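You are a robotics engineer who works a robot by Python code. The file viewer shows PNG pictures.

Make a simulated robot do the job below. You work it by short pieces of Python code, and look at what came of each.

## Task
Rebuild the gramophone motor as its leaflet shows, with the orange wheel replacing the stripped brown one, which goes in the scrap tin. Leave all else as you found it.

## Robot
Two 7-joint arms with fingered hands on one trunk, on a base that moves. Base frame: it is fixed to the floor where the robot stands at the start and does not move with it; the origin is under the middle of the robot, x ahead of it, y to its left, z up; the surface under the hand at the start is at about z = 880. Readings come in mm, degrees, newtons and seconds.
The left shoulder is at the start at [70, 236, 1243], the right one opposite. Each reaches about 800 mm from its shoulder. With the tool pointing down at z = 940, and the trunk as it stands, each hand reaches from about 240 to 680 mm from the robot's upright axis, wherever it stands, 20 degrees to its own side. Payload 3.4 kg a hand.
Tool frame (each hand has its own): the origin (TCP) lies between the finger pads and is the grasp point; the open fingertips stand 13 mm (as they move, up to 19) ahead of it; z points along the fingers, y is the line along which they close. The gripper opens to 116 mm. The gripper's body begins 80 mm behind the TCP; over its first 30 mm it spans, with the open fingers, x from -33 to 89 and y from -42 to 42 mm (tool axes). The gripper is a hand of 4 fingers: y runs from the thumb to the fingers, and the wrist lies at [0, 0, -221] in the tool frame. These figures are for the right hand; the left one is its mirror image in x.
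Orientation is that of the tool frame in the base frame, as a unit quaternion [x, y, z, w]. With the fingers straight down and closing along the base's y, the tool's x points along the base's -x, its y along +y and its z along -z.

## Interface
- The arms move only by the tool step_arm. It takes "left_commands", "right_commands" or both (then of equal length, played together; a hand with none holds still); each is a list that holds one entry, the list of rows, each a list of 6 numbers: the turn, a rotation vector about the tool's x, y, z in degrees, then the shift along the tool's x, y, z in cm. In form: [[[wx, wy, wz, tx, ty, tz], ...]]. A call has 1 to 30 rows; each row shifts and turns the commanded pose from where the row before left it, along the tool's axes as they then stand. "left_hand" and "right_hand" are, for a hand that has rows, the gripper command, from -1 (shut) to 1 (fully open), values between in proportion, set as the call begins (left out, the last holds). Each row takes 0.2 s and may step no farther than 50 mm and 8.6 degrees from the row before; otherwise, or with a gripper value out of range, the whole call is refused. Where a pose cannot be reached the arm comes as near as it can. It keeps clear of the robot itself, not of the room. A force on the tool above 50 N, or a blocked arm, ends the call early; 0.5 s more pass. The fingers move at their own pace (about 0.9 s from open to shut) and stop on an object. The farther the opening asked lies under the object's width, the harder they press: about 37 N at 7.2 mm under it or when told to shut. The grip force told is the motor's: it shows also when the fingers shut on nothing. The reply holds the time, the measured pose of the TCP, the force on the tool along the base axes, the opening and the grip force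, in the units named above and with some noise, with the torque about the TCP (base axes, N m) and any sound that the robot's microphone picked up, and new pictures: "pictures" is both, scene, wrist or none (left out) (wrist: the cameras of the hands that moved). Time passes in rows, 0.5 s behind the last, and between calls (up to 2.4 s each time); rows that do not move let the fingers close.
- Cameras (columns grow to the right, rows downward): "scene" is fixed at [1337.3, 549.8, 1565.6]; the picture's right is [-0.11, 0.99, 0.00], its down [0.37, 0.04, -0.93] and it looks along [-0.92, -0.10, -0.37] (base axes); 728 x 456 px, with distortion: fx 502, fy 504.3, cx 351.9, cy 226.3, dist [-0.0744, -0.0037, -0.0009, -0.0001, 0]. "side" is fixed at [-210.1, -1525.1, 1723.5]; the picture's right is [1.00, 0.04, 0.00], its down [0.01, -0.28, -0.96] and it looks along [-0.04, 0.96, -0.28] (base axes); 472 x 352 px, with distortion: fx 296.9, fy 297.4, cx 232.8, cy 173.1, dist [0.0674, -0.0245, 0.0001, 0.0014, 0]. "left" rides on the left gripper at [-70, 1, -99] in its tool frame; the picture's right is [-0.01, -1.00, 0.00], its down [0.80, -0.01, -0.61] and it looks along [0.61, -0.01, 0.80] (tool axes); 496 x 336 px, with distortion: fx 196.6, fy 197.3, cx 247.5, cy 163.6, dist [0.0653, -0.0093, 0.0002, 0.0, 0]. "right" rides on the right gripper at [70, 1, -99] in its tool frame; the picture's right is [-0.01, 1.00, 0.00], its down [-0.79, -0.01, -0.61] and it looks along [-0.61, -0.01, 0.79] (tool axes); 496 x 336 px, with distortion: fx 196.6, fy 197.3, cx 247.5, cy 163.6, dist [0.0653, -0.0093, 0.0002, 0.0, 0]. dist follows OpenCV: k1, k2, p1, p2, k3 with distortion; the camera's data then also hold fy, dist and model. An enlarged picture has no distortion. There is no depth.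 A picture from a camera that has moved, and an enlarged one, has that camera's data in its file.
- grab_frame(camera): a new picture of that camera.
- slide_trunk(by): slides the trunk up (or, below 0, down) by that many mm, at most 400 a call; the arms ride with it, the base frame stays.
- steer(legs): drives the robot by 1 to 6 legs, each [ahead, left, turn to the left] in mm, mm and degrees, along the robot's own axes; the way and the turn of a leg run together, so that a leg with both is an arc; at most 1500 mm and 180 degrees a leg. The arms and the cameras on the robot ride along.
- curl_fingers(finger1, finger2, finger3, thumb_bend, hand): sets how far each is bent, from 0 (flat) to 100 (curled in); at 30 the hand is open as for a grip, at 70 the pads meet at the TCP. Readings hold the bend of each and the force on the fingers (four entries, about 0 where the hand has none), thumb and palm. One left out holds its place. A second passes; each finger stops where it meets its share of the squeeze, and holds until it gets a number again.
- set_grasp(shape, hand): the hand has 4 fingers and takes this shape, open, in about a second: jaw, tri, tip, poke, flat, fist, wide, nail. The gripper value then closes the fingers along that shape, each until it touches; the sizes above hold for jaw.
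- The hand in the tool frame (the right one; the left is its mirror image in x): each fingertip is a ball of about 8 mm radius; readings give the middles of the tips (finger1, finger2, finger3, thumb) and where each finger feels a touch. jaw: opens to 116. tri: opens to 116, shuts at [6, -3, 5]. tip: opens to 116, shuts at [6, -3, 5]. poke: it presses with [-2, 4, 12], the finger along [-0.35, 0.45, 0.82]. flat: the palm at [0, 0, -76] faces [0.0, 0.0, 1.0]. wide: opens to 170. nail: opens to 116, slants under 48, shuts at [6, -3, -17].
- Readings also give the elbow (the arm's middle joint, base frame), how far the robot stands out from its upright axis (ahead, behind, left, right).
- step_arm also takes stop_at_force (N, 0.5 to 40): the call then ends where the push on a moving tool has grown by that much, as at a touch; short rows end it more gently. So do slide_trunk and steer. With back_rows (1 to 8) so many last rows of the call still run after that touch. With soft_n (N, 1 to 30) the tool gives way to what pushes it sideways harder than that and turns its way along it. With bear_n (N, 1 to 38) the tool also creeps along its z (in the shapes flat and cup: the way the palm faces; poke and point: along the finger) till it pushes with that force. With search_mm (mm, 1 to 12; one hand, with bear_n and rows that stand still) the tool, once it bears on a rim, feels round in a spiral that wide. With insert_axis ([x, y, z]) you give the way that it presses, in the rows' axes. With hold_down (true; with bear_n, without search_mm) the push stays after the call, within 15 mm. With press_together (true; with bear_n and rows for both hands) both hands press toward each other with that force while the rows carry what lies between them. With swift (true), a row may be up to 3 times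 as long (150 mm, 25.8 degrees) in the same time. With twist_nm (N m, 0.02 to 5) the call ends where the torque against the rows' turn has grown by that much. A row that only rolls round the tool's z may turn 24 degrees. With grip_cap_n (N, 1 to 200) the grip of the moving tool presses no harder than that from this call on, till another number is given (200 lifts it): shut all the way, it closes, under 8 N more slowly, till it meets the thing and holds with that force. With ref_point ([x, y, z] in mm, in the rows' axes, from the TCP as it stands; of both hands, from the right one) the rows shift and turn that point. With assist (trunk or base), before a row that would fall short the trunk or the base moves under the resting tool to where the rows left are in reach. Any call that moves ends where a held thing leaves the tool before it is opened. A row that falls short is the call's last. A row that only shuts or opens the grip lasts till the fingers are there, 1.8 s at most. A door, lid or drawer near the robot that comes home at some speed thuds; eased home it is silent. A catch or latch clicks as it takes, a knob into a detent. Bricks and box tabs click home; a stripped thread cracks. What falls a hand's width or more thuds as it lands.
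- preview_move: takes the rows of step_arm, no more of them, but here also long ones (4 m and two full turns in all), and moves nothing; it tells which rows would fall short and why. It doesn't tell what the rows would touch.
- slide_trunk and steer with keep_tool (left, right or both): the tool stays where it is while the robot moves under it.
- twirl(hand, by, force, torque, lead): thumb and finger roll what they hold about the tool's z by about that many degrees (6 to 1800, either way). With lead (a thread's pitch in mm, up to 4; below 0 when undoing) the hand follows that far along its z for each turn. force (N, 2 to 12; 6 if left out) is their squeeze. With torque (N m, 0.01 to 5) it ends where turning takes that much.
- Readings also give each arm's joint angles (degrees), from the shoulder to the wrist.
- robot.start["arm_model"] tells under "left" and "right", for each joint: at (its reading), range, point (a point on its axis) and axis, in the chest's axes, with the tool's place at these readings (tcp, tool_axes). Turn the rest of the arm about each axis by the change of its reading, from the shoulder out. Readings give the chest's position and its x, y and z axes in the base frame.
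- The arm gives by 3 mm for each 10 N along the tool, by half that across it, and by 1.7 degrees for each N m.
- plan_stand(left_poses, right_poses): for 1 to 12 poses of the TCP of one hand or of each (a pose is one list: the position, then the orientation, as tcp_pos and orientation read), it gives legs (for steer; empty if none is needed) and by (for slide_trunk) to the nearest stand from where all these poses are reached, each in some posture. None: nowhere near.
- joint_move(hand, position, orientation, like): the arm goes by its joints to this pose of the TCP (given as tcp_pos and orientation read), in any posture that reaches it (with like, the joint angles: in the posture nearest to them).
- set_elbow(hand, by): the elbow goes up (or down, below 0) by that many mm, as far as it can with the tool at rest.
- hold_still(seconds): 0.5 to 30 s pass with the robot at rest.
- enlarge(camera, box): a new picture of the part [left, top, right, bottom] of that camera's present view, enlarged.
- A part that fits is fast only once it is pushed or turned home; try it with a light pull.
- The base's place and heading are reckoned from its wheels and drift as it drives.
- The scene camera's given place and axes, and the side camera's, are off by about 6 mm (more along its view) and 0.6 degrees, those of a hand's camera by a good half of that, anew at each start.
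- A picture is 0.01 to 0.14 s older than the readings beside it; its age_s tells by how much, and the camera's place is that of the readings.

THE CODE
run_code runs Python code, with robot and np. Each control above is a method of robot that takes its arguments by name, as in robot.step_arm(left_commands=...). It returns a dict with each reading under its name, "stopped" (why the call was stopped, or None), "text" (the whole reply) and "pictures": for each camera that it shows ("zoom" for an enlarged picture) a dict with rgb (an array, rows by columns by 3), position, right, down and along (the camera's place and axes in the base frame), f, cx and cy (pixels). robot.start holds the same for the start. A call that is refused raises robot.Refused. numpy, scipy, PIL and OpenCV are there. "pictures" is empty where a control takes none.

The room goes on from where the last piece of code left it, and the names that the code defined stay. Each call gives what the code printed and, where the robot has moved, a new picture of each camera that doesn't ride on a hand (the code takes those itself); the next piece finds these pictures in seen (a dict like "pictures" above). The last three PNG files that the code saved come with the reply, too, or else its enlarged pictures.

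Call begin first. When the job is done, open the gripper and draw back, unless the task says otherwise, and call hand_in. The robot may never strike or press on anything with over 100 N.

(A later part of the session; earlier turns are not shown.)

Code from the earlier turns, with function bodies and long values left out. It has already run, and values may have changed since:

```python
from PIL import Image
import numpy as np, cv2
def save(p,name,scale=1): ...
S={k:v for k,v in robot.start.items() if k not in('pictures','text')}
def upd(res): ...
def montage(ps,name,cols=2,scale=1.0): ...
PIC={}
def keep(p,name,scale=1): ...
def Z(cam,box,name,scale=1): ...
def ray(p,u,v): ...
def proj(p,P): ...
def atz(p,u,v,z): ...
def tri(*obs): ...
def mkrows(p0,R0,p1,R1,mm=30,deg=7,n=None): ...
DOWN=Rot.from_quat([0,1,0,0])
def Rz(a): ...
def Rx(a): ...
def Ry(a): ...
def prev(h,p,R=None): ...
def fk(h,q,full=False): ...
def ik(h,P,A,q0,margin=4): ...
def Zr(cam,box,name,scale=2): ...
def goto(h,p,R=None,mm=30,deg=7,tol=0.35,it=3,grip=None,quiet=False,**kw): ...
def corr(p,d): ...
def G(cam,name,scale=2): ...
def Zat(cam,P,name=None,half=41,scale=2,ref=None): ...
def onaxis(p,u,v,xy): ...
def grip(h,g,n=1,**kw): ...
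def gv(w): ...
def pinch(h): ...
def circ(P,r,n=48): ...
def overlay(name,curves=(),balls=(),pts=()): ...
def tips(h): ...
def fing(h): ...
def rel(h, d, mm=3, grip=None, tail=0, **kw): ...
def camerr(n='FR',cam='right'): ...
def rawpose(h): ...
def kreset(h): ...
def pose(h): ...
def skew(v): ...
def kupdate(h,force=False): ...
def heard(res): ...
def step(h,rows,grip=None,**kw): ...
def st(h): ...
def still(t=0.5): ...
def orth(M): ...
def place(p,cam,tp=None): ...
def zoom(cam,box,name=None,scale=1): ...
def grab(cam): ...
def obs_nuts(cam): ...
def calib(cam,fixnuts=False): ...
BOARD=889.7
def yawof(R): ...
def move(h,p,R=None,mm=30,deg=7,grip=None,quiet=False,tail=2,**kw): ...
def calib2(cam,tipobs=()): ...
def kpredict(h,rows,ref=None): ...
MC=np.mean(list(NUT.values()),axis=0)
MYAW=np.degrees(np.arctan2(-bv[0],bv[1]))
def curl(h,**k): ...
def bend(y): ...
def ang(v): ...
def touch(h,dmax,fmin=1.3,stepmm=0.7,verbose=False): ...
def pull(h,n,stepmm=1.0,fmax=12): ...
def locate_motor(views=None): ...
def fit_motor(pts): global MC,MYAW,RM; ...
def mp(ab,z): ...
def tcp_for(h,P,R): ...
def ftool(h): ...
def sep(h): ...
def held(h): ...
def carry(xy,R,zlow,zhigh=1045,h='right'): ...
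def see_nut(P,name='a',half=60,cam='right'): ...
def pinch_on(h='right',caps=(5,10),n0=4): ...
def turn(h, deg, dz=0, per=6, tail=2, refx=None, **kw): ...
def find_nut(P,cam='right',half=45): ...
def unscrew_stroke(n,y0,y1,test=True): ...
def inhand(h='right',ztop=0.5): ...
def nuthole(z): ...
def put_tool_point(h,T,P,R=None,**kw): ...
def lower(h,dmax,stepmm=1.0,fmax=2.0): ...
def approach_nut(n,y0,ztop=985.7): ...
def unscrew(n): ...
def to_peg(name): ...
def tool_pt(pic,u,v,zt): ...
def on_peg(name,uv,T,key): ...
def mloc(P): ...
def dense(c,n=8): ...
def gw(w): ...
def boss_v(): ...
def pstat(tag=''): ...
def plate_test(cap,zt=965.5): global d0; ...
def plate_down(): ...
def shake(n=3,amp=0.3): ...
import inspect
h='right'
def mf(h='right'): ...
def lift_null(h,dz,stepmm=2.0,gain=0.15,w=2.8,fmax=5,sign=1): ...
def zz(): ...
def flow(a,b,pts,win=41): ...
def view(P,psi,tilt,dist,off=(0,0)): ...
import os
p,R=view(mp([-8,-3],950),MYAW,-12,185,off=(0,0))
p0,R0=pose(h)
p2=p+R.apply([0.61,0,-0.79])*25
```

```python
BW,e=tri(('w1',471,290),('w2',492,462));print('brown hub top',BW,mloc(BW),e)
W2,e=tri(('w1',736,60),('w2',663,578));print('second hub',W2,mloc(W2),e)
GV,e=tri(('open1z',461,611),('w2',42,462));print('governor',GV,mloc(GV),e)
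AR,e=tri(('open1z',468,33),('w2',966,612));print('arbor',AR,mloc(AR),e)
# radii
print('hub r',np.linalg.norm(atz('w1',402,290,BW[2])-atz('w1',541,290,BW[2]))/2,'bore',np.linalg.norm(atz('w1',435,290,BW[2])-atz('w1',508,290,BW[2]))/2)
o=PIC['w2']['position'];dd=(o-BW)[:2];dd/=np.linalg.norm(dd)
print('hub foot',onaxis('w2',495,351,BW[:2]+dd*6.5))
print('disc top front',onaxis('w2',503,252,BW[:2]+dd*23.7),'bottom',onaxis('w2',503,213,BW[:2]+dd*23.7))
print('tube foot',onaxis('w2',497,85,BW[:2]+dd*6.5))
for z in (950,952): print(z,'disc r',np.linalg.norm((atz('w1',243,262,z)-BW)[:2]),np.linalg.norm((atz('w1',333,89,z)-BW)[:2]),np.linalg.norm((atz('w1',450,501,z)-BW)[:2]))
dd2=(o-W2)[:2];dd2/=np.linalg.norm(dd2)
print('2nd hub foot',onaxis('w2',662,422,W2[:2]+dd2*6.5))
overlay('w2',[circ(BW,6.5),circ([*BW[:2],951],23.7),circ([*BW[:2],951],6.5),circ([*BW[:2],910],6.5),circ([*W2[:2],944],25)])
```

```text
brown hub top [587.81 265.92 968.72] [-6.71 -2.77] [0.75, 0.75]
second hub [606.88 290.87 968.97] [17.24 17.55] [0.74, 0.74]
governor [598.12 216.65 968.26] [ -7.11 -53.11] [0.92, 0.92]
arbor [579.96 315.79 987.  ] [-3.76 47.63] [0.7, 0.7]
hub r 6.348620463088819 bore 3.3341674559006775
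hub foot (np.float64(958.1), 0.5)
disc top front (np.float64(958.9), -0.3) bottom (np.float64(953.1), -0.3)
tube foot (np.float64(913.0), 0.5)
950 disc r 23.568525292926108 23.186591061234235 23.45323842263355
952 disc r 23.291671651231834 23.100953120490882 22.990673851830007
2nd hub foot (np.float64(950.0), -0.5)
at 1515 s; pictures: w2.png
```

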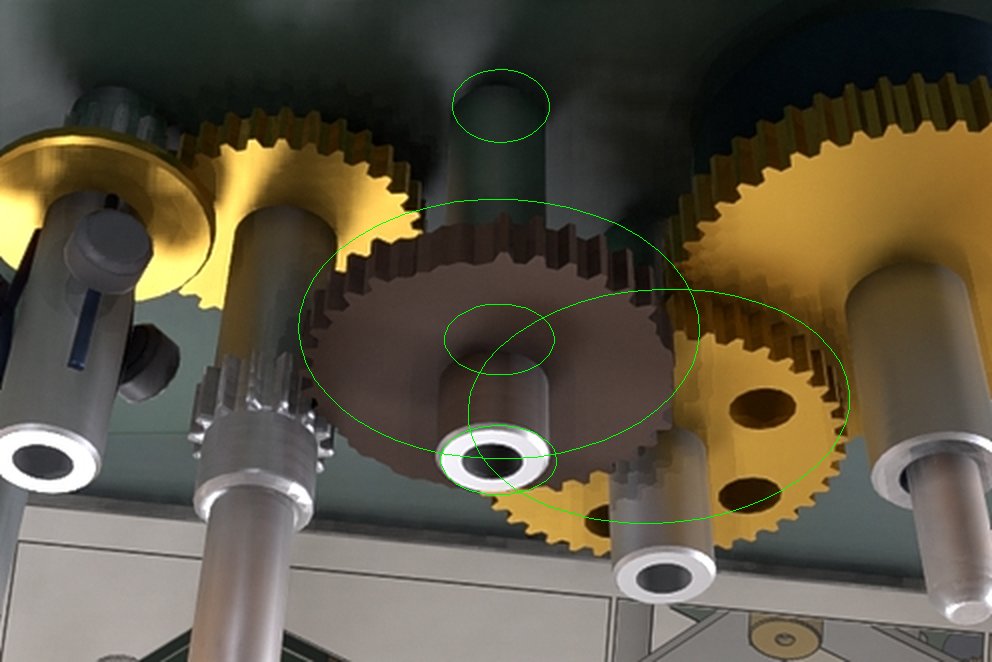

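```python
p0,R0=pose(h)
move(h,[p0[0],p0[1],1070],R0,mm=15,tail=0,quiet=True)
R=Rz(-22)*Ry(-20)*DOWN
move(h,[560,0,1070],Rz(-10)*Ry(-12)*DOWN,mm=30,tail=0,quiet=True)
move(h,[690,-170,1070],R,mm=30,tail=3)
G('right','tin1',2)
Zat('right',[880,-250,900],'tin1z',half=70,scale=2)
Zat('side',np.array([860,-250,915]),'tins',half=36,scale=2)
```

```text
right p=[ 691.1  -170.8  1071.04] (raw-[ 0.2  -0.2   0.16]) ypr=[-21.9  -20.05  -0.09] F=[0.45, -0.2, -0.01] M=[-0.02, 0.02, -0.02] w=115.0 gf=0.0
at 1522 s; pictures: scene, side, tin1.png, tin1z.png, tins.png
```

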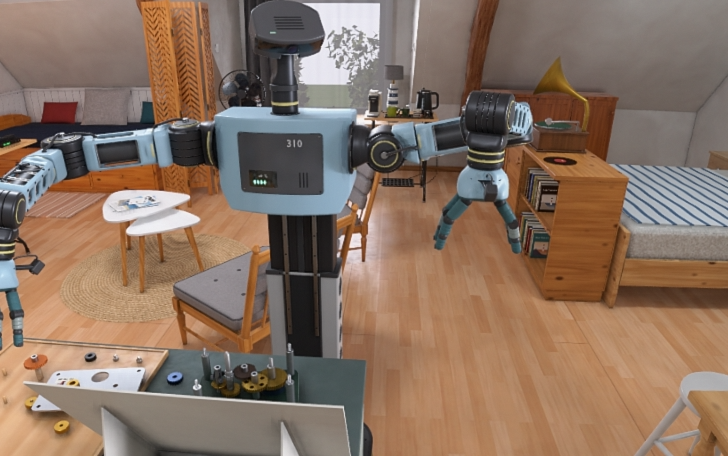

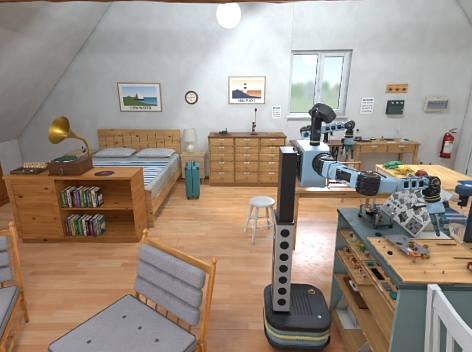

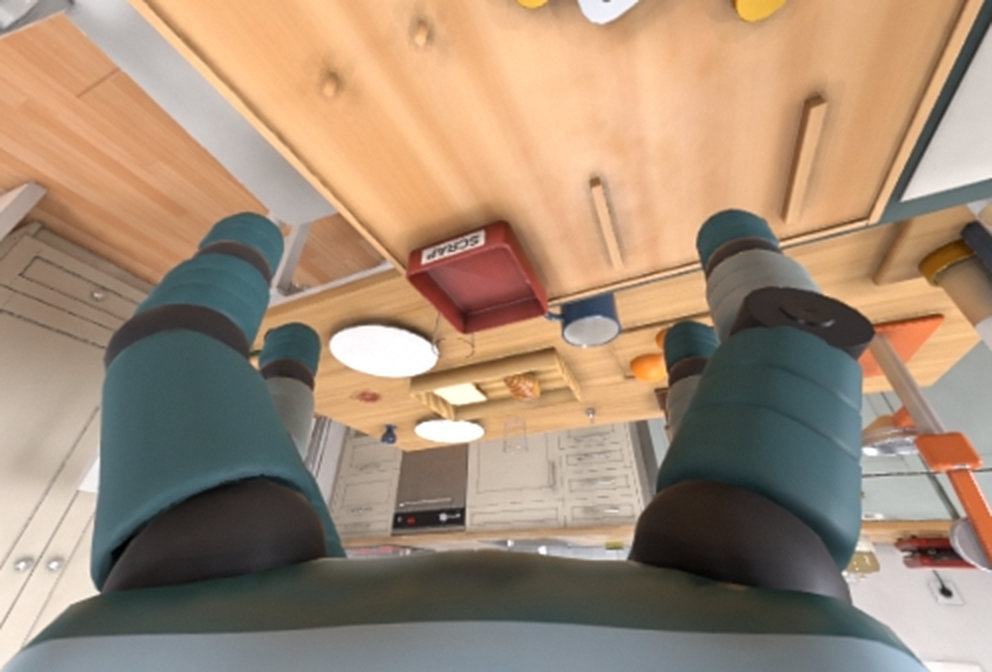

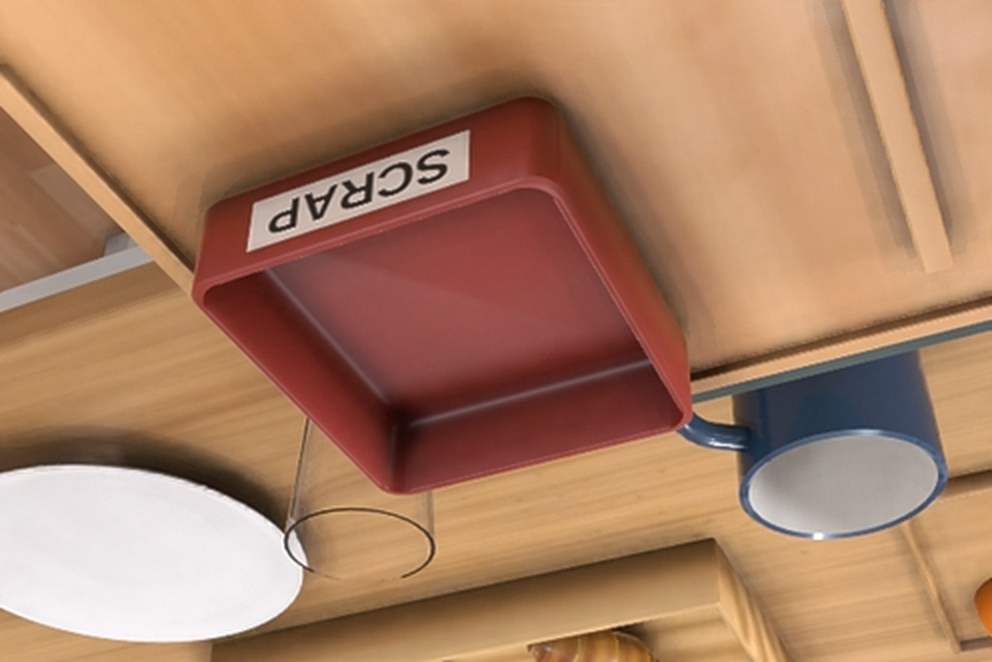

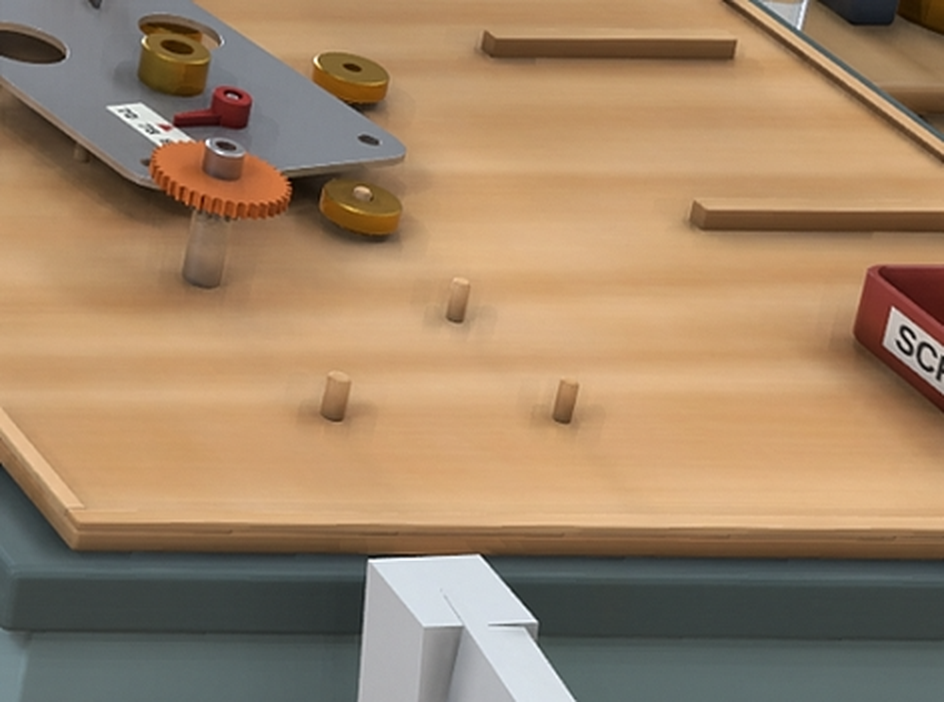

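```python
c1=atz('tin1z',535,97,BOARD);c2=atz('tin1z',207,210,BOARD);print(c1,c2,onaxis('tin1z',537,180,c1),onaxis('tin1z',196,290,c2))
zt=onaxis('tin1z',537,180,c1)[0]
TINC=[atz('tin1z',u,v,zt) for u,v in [(540,180),(196,292),(396,494),(690,420)]];print(np.round(TINC))
TIN=np.mean(TINC,0);print(TIN)
OW0=np.array([594.3,-186.6,935])
p,R=view(OW0,0,-12,200);print(p)
move(h,[p[0],p[1],1070],R,mm=25,tail=0,quiet=True)
move(h,p,R,mm=15,tail=4)
Zat('right',OW0-[0,0,12],'o1',half=55,scale=2)
p,R=view(OW0,0,30,190);print(p)
move(h,p,R,mm=15,tail=4)
Zat('right',OW0,'o2',half=48,scale=2)
```

```text
[ 815.01 -213.27  889.7 ] [ 817.62 -305.95  889.7 ] (np.float64(916.7), -0.1) (np.float64(916.6), -0.4)
[[ 815. -213.  917.]
 [ 818. -306.  917.]
 [ 924. -303.  917.]
 [ 920. -208.  917.]]
[ 869.35 -257.32  916.7 ]
[ 530.89 -185.6   982.14]
right p=[ 530.66 -185.18  982.06] (raw-[-0.16  0.28 -0.06]) ypr=[ -0.01 -11.99   0.01] F=[0.18, 0.11, -0.32] M=[0.0, 0.04, -0.01] w=115.0 gf=0.1
[ 580.05 -185.7  1002.55]
right p=[ 581.27 -185.85 1003.09] (raw-[ 1.13 -0.15  0.51]) ypr=[ 0.01 30.02  0.03] F=[-0.05, -0.61, -0.11] M=[0.03, 0.02, 0.01] w=115.0 gf=0.0
at 1528 s; pictures: scene, side, o1.png, o2.png
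```

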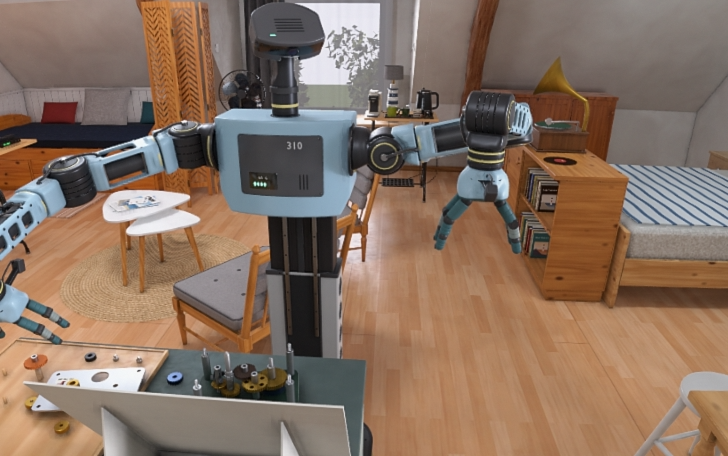

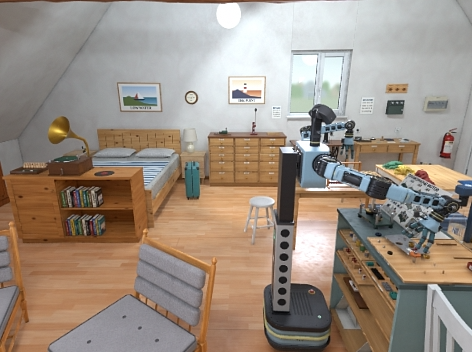

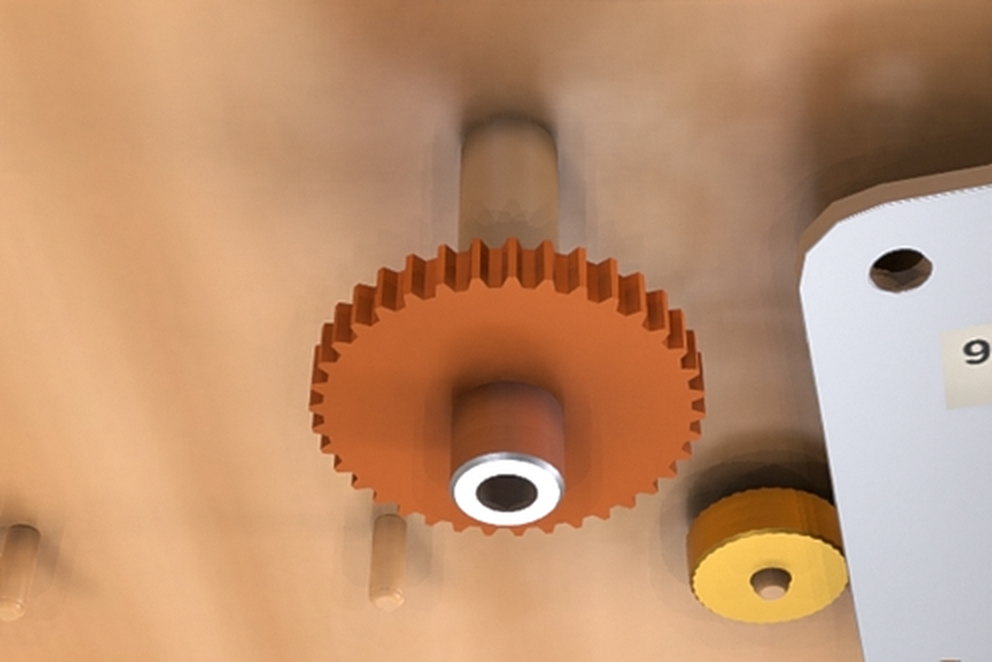

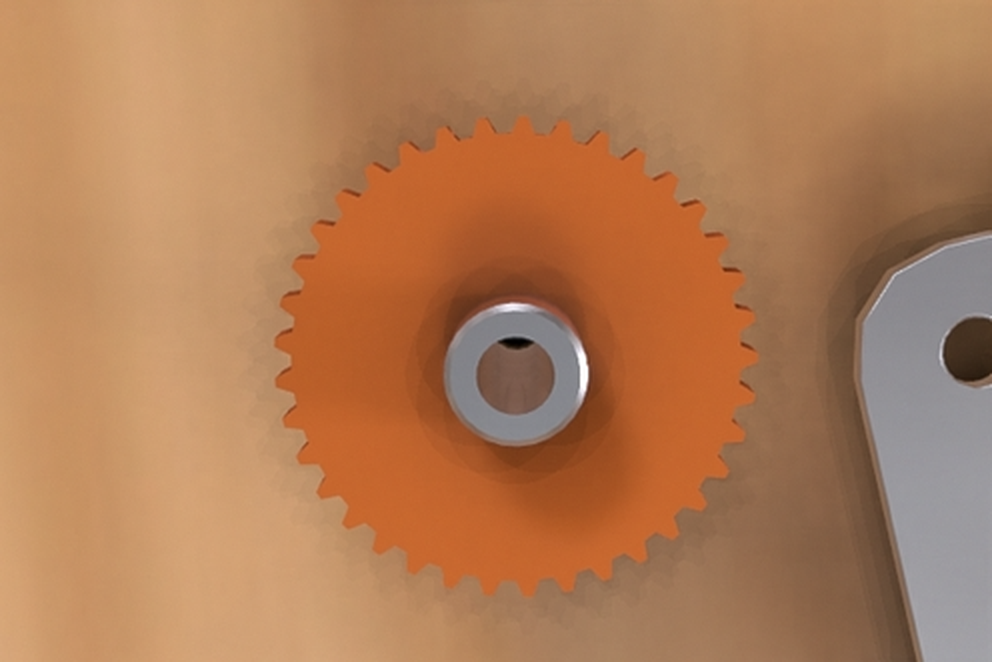

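```python
OW,e=tri(('o1',507,493),('o2',516,377));print('orange hub top',OW,e)
o=PIC['o1']['position'];dd=(o-OW)[:2];dd/=np.linalg.norm(dd)
print('hub foot',onaxis('o1',508,382,OW[:2]+dd*6.4))
zd=onaxis('o1',508,382,OW[:2]+dd*6.4)[0]
A_=atz('o2',275,343,zd);B_=atz('o2',759,356,zd);rO=np.linalg.norm(A_-B_)/2;print('disc r',rO,(A_+B_)/2)
print('disc top front',onaxis('o1',512,276,OW[:2]+dd*rO),'bottom',onaxis('o1',512,237,OW[:2]+dd*rO))
print('tube foot',onaxis('o1',510,116,OW[:2]+dd*6.4))
print('bore',np.linalg.norm(atz('o2',477,377,OW[2])-atz('o2',555,377,OW[2])))
# to the brown wheel
RB=Rz(MYAW+70)*Ry(-10)*DOWN
TP=np.array([18.8,0,4.3])
p0,R0=pose(h)
move(h,[p0[0]-20,p0[1],1060],DOWN,mm=15,tail=0,quiet=True,grip=gv(54))
P=np.r_[mp([-6.9,-2.8],1060)]
move(h,P-RB.apply(TP),RB,mm=25,tail=0,quiet=True)
put_tool_point(h,TP,mp([-6.9,-2.8],1015),RB,mm=10,tail=4)
G('right','a',2)
Zat('right',mp([-6.9,-2.8],965),'w3',half=55,scale=2)
print(S['right_joint angles'],fing(h))
```

```text
orange hub top [ 597.48 -185.15  945.18] [0.61, 0.61]
hub foot (np.float64(934.4), 0.5)
disc r 22.7363715101202 [ 596.37 -184.49  934.4 ]
disc top front (np.float64(934.0), 0.1) bottom (np.float64(928.1), 0.1)
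tube foot (np.float64(888.2), 0.3)
bore 6.916120721313178
right p=[ 590.08  283.09 1023.39] (raw-[ 0.02 -0.29  0.81]) ypr=[82.32 -9.94 -0.08] F=[0.17, 0.26, 0.06] M=[-0.01, -0.02, 0.01] w=53.2 gf=0.2
[80.9, 21.2, -89.5, 94.0, 82.7, -77.9, -99.4] ff=[0.0, 0.0, 0.0, 0.0, 0.1, 0.0] tips=[[19.2, 35.2, 5.3], [-18.8, 34.9, 5.0], [-18.7, -35.5, 5.8], [18.5, -35.2, 4.6]]
at 1537 s; pictures: scene, side, a.png, w3.png
```

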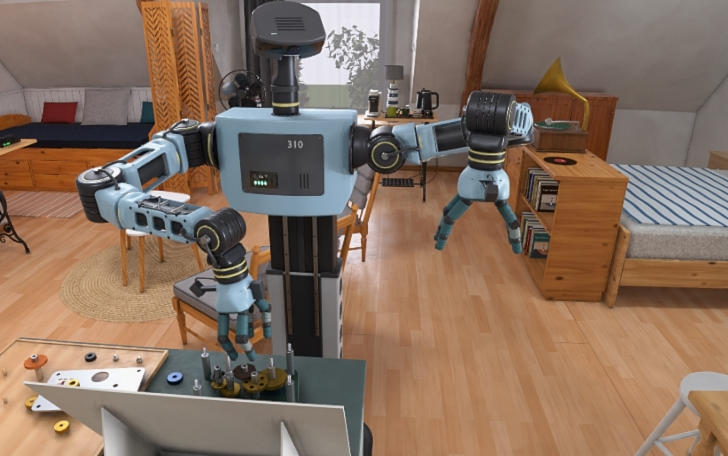

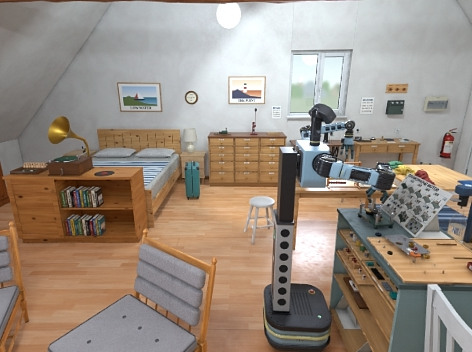

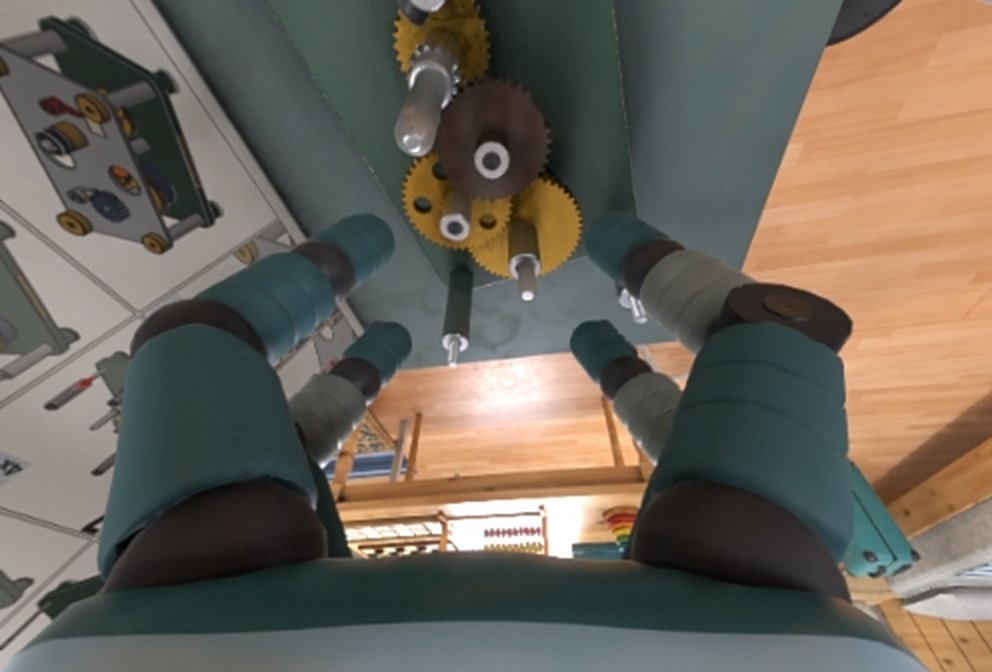

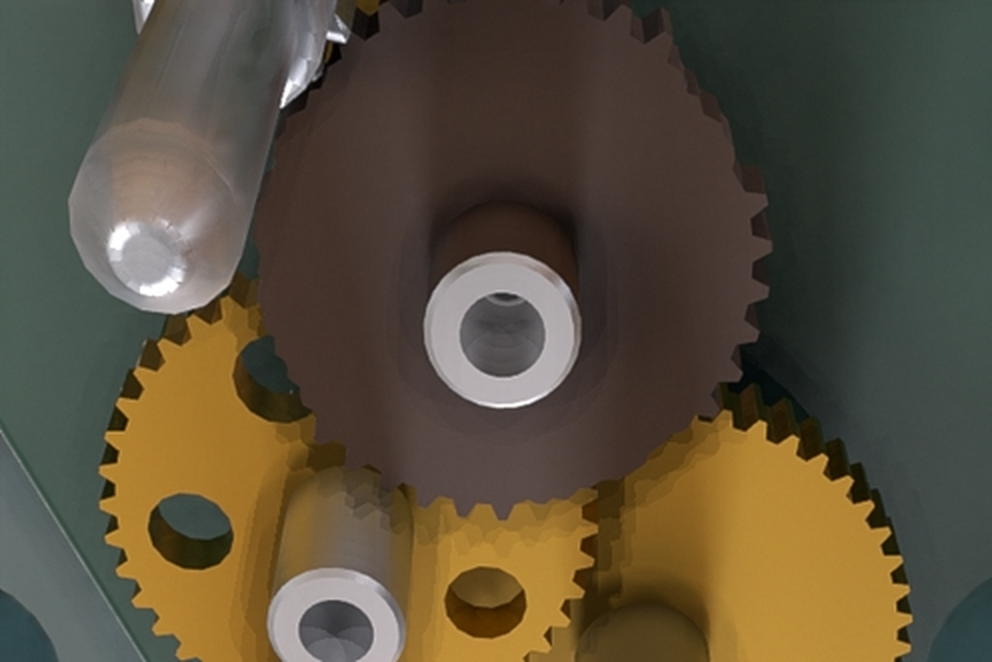

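```python
B3=atz('w3',502,335,968);print(B3,mloc(B3),'2nd',mloc(atz('w3',337,630,968)),'spindle',mloc(atz('w3',147,259,1008.5)))
print(tri(('w1',471,290),('w2',492,462),('w3',502,335)))
put_tool_point(h,TP,[B3[0],B3[1],985],RB,mm=4,tail=3,stop_at_force=3)
G('right','a',2)
put_tool_point(h,TP,[B3[0],B3[1],962],RB,mm=3,tail=3,stop_at_force=3)
print(fing(h))
G('right','b',2)
Zat('scene',np.array([MC[0]+20,MC[1],965]),'c',half=55,scale=1.4)
```

```text
[587.34 265.12 968.  ] [-7.34 -3.45] 2nd [16.59 16.73] spindle [  2.62 -31.52]
(array([587.65, 265.62, 968.4 ]), [0.99, 0.69, 0.71])
right p=[590.43 283.15 992.46] (raw-[ 1.07  0.65 -0.06]) ypr=[ 82.29 -10.03  -0.03] F=[0.09, -0.15, -0.09] M=[0.0, 0.0, 0.0] w=53.2 gf=0.0
right p=[589.52 282.24 969.65] (raw-[-0.42 -1.04  0.35]) ypr=[82.29 -9.96  0.01] F=[0.18, 0.26, 0.06] M=[0.0, 0.03, 0.01] w=53.2 gf=0.0
ff=[0.0, 0.0, 0.0, 0.1, 0.0, 0.0] tips=[[19.2, 35.2, 5.3], [-18.8, 34.9, 5.0], [-18.7, -35.5, 5.8], [18.5, -35.2, 4.6]]
at 1542 s; pictures: scene, side, a.png, b.png, c.png
```

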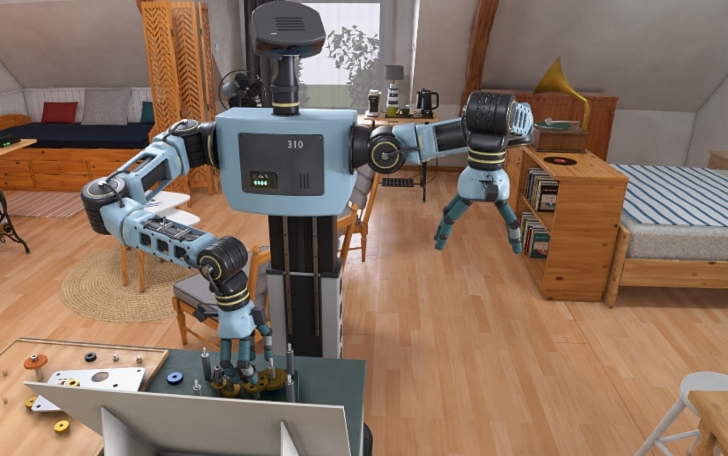

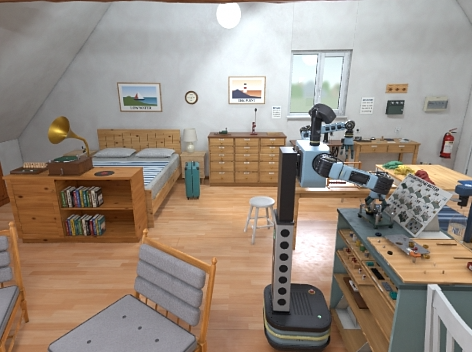

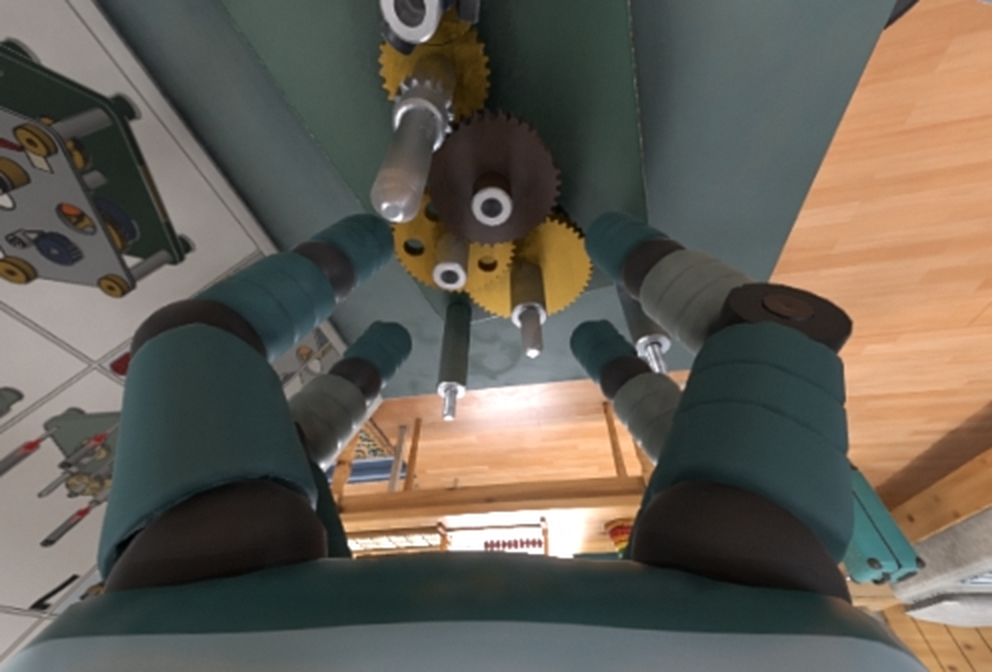

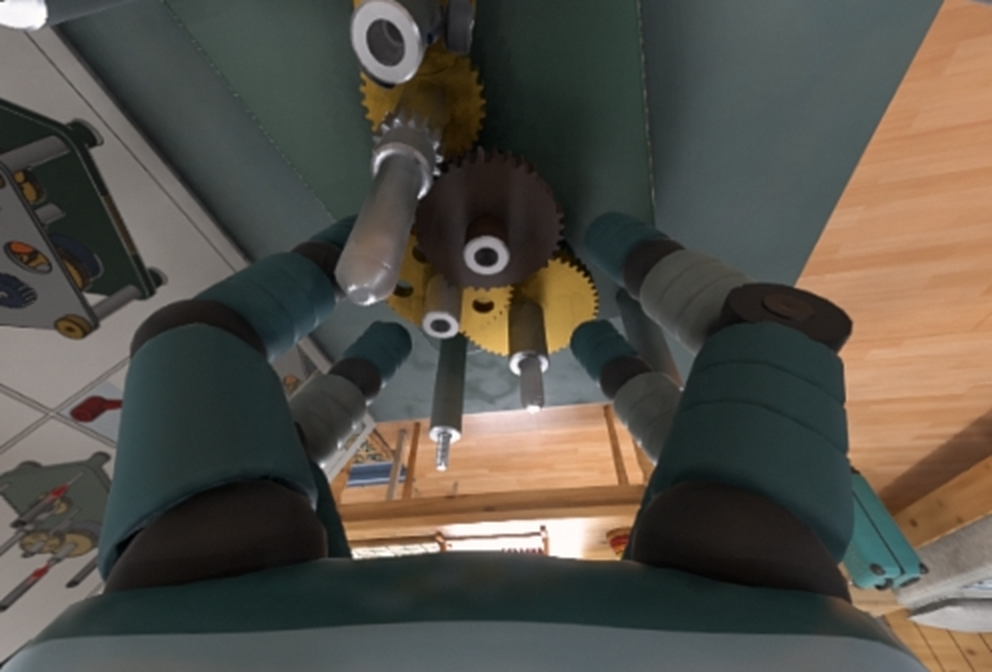

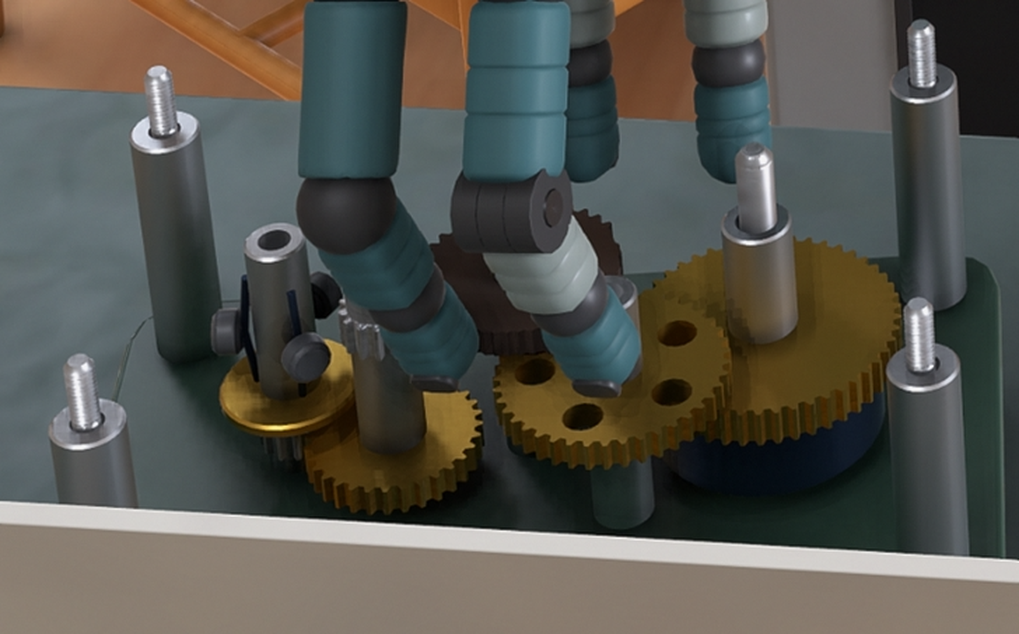

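```python
f=lower(h,7,1.75,fmax=1.2)
print(pose(h)[0]+pose(h)[1].apply(TP))
grip(h,gv(46),4,grip_cap_n=8);print(st(h),fing(h),S.get('right_touch'))
grip(h,gv(39),5,grip_cap_n=8);print(st(h),fing(h),S.get('right_touch'))
G('right','b',2)
Zat('scene',np.array([MC[0]+20,MC[1],965]),'c',half=55,scale=1.4)
```

```text
(np.float64(968.2), [0.0, -0.2, 0.1])
(np.float64(966.4), [0.1, -0.0, -0.1])
(np.float64(964.8), [0.3, -0.1, 0.1])
(np.float64(962.9), [-0.1, 0.1, 0.0])
(np.float64(962.7), [-0.1, -0.0, -0.2])
[587.07 264.21 955.17]
right p=[589.46 281.83 962.65] (raw-[ 0.04 -0.23 -0.05]) ypr=[82.29 -9.94  0.01] F=[-0.1, 0.05, -0.05] M=[0.01, -0.03, -0.02] w=46.0 gf=0.0 ff=[0.1, 0.1, 0.1, 0.1, 0.0, 0.1] tips=[[20.2, 31.2, 5.3], [-19.1, 30.7, 4.2], [-19.7, -31.3, 4.6], [18.9, -30.3, 5.5]] [[19.7, 18.5, 3.7], [-20.0, 12.0, 5.4], [-20.4, -11.5, 5.1], [18.3, -20.5, 3.8]]
right p=[589.46 281.83 962.65] (raw-[-0.06 -0.23  0.05]) ypr=[82.29 -9.94  0.01] F=[0.61, 0.31, -0.02] M=[-0.01, 0.05, -0.04] w=39.1 gf=0.6 ff=[0.8, 0.0, 0.1, 0.1, 1.0, 0.1] tips=[[18.4, 28.2, 5.1], [-19.1, 27.2, 4.9], [-19.4, -27.3, 3.4], [19.3, -27.3, 4.9]] [[17.9, 21.2, 5.2], None, None, [18.7, -21.1, 4.7]]
at 1549 s; pictures: scene, side, b.png, c.png
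```

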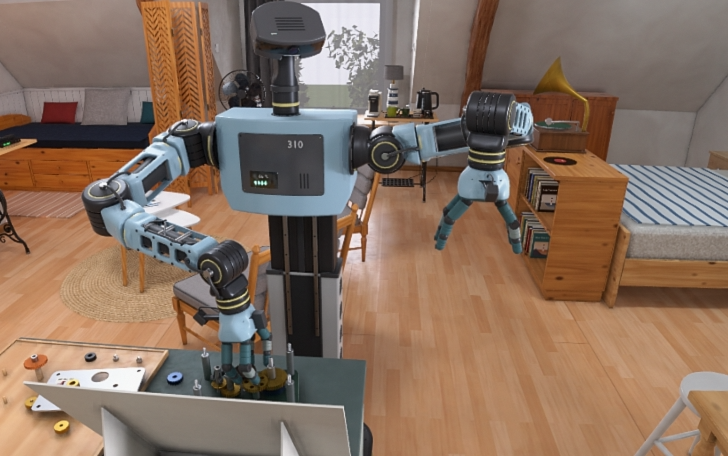

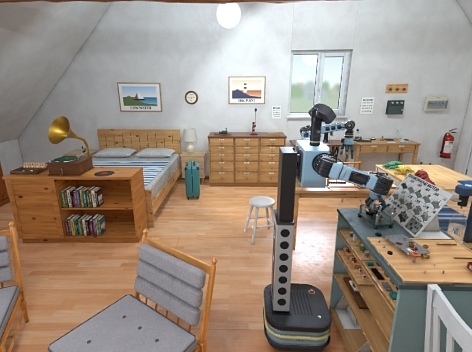

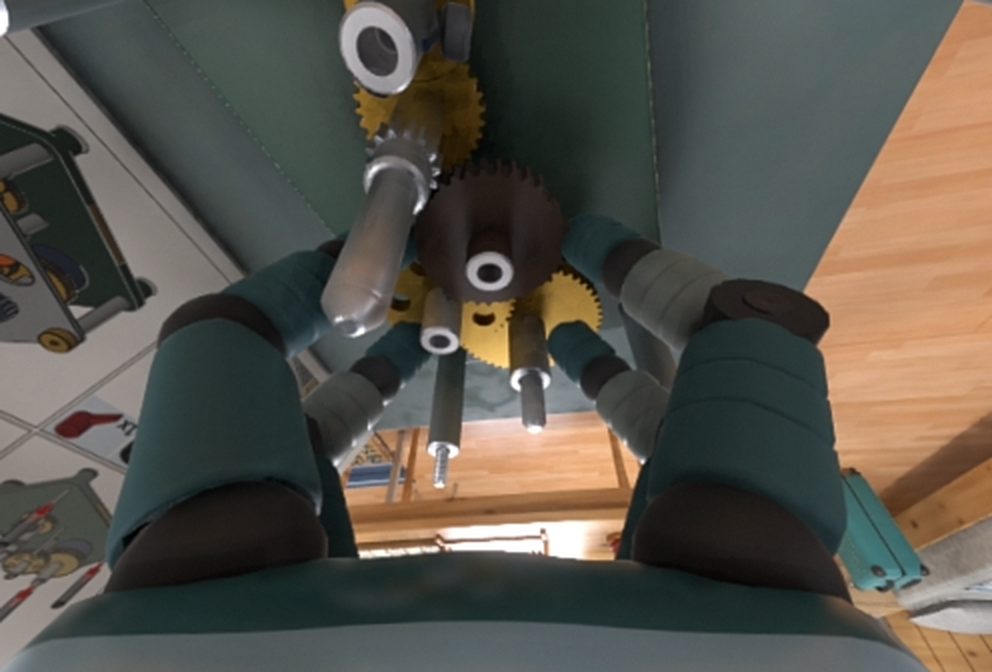

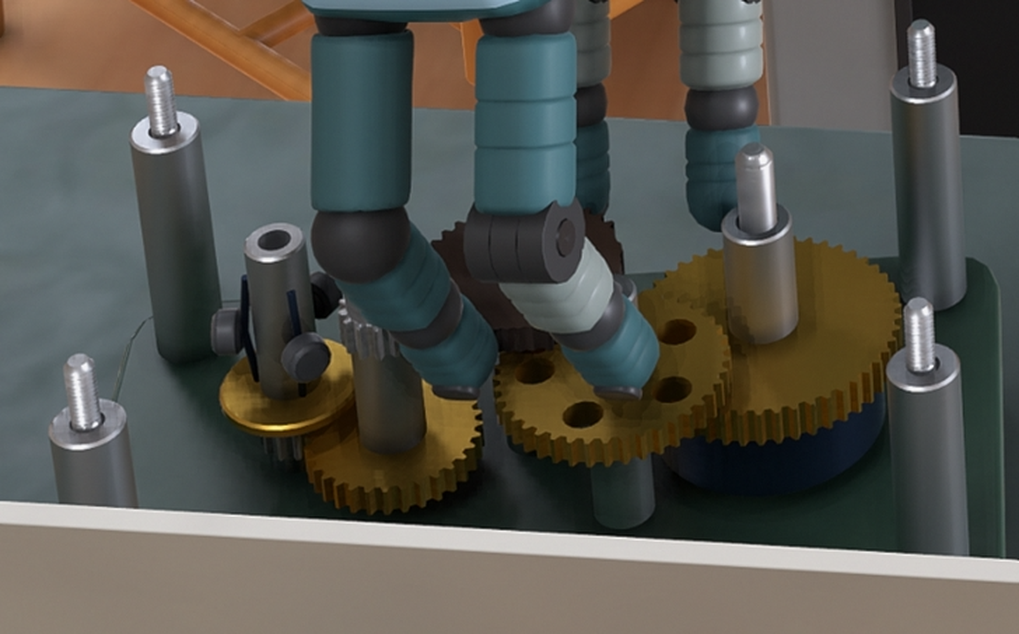

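```python
grip(h,gv(35.5),5,grip_cap_n=8);print(st(h),fing(h),S.get('right_touch'))
if max(S['right_finger forces'][1:3])<0.6:
    pull(h,5,1.0,fmax=4);print(fing(h))
G('right','b',2)
Zat('scene',np.array([MC[0]+20,MC[1],965]),'c',half=55,scale=1.4)
```

```text
right p=[589.62 281.89 962.63] (raw-[ 1.38  0.41 -0.33]) ypr=[82.29 -9.94  0.  ] F=[2.03, 0.65, 0.2] M=[0.01, 0.01, -0.02] w=36.8 gf=7.9 ff=[6.9, 0.6, 3.9, 0.0, 6.5, 0.1] tips=[[18.9, 27.5, 4.0], [-19.4, 16.8, 1.6], [-19.7, -24.6, 3.7], [19.0, -25.8, 4.2]] [[18.1, 20.6, 4.4], [-26.7, 17.0, 2.6], [-13.8, -18.9, 3.1], [19.0, -20.5, 4.4]]
at 1551 s; pictures: scene, side, b.png, c.png
```

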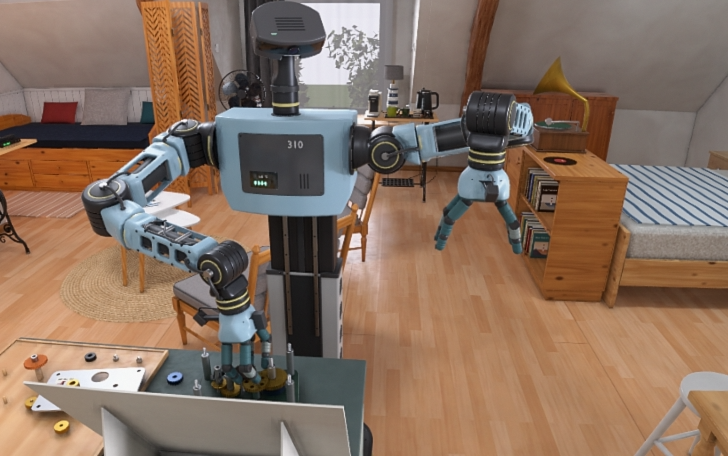

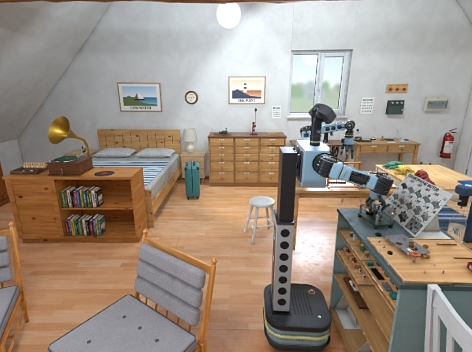

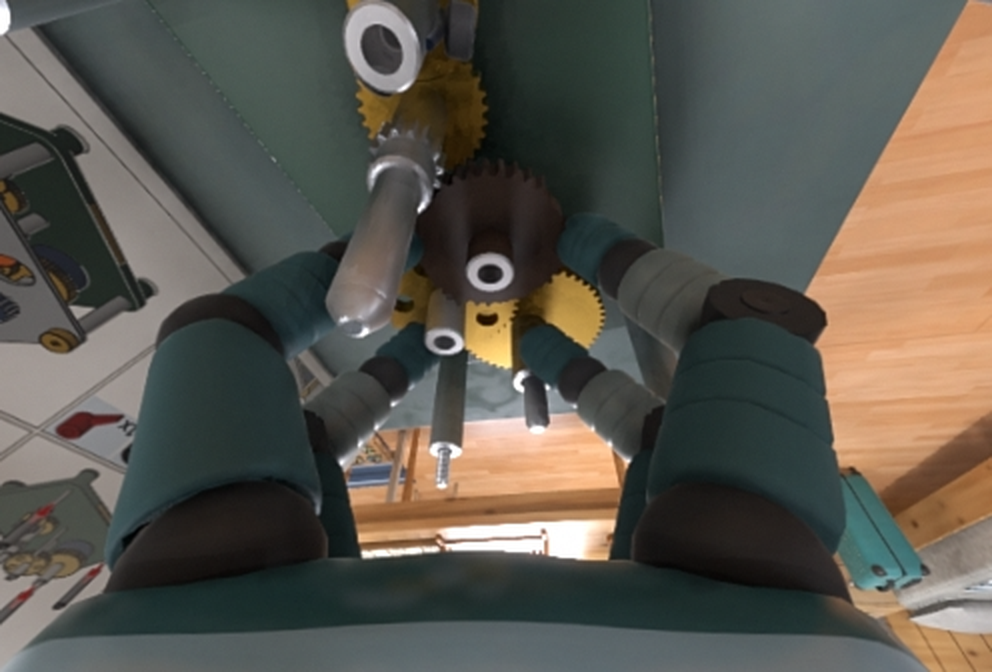

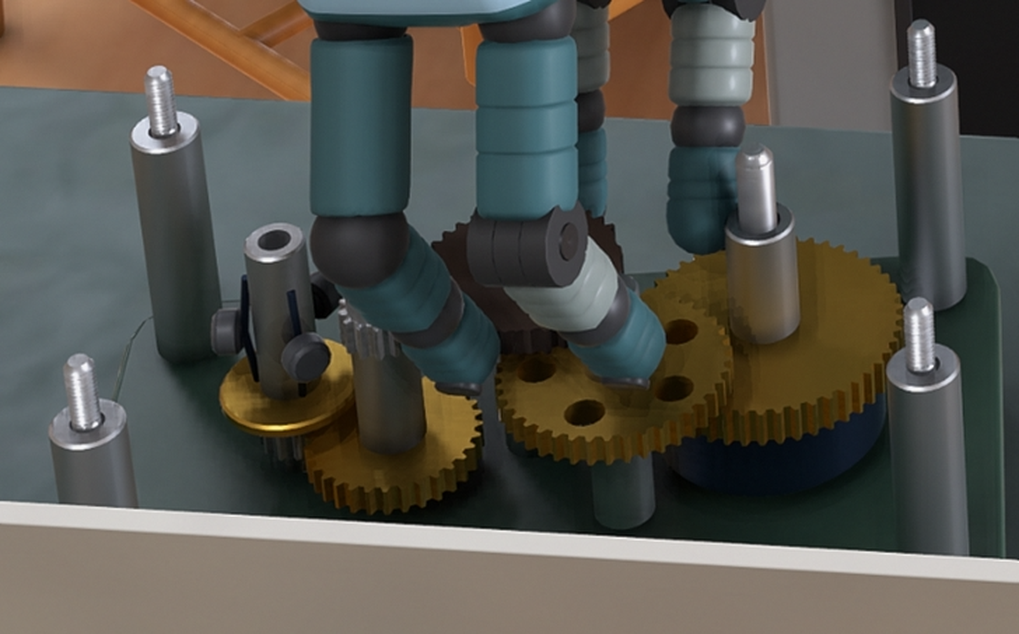

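```python
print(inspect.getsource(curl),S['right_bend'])
res=upd(robot.curl_fingers(finger2=50,finger3=50,hand='right'))
print(S['right_bend'],fing(h),S.get('right_touch'));still(1);print(st(h),fing(h))
G('right','b',2)
```

```text
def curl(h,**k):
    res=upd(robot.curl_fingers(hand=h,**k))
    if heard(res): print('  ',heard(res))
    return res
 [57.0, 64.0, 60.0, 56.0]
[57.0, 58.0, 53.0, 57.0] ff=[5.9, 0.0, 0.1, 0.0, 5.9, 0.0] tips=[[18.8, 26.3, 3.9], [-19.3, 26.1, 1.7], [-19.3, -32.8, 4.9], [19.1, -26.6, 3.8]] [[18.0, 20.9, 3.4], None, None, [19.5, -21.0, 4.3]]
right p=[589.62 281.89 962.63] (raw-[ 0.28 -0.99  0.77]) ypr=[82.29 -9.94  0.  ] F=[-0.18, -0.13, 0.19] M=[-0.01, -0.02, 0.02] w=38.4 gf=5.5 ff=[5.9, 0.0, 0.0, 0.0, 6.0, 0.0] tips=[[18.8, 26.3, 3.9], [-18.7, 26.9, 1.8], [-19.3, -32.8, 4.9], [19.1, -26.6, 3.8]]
at 1553 s; pictures: scene, side, b.png
```

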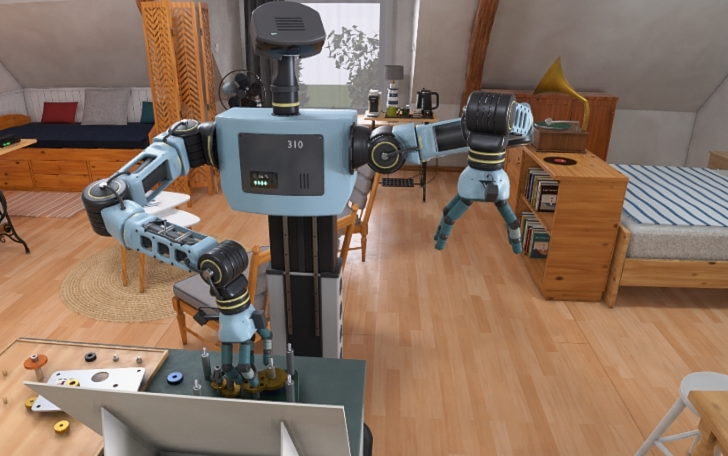

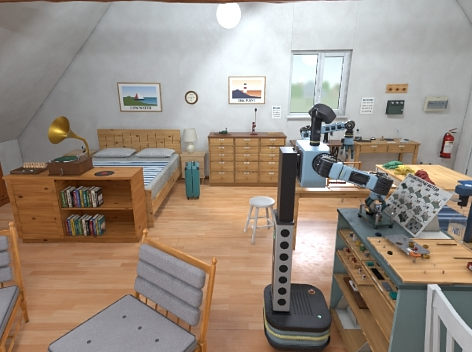

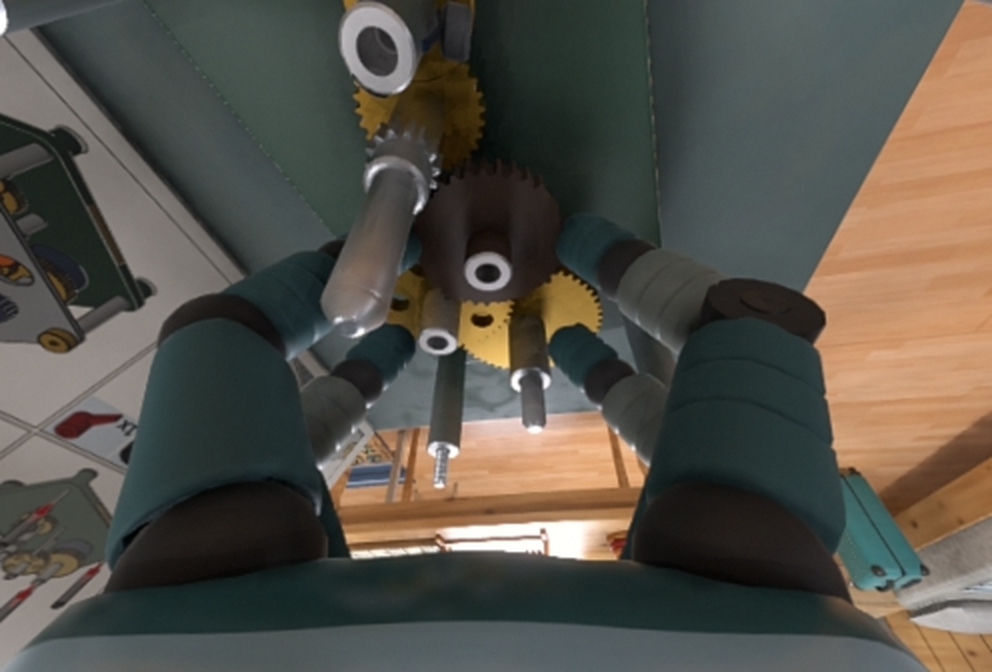

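```python
BPICK=pose(h)
ok=pull(h,5,1.0,fmax=4);print(fing(h))
G('right','b',2)
Zat('scene',np.array([MC[0]+20,MC[1],965]),'c',half=55,scale=1.4)
```

```text
963.3 961.8 [0.14, 0.08, 0.03] 38.4 6.0
964.3 964.0 [-0.36, 0.22, 0.11] 38.4 5.9
965.4 966.0 [-0.93, 0.0, -0.3] 38.4 5.9
966.6 967.6 [-0.37, -0.32, -0.28] 38.4 6.0
967.6 967.8 [-0.04, 0.1, -0.27] 38.4 5.5
ff=[5.9, 0.0, 0.0, 0.0, 5.9, 0.1] tips=[[18.8, 26.3, 3.9], [-18.7, 26.9, 1.8], [-19.3, -32.8, 4.9], [19.1, -26.6, 3.8]]
at 1558 s; pictures: scene, side, b.png, c.png
```

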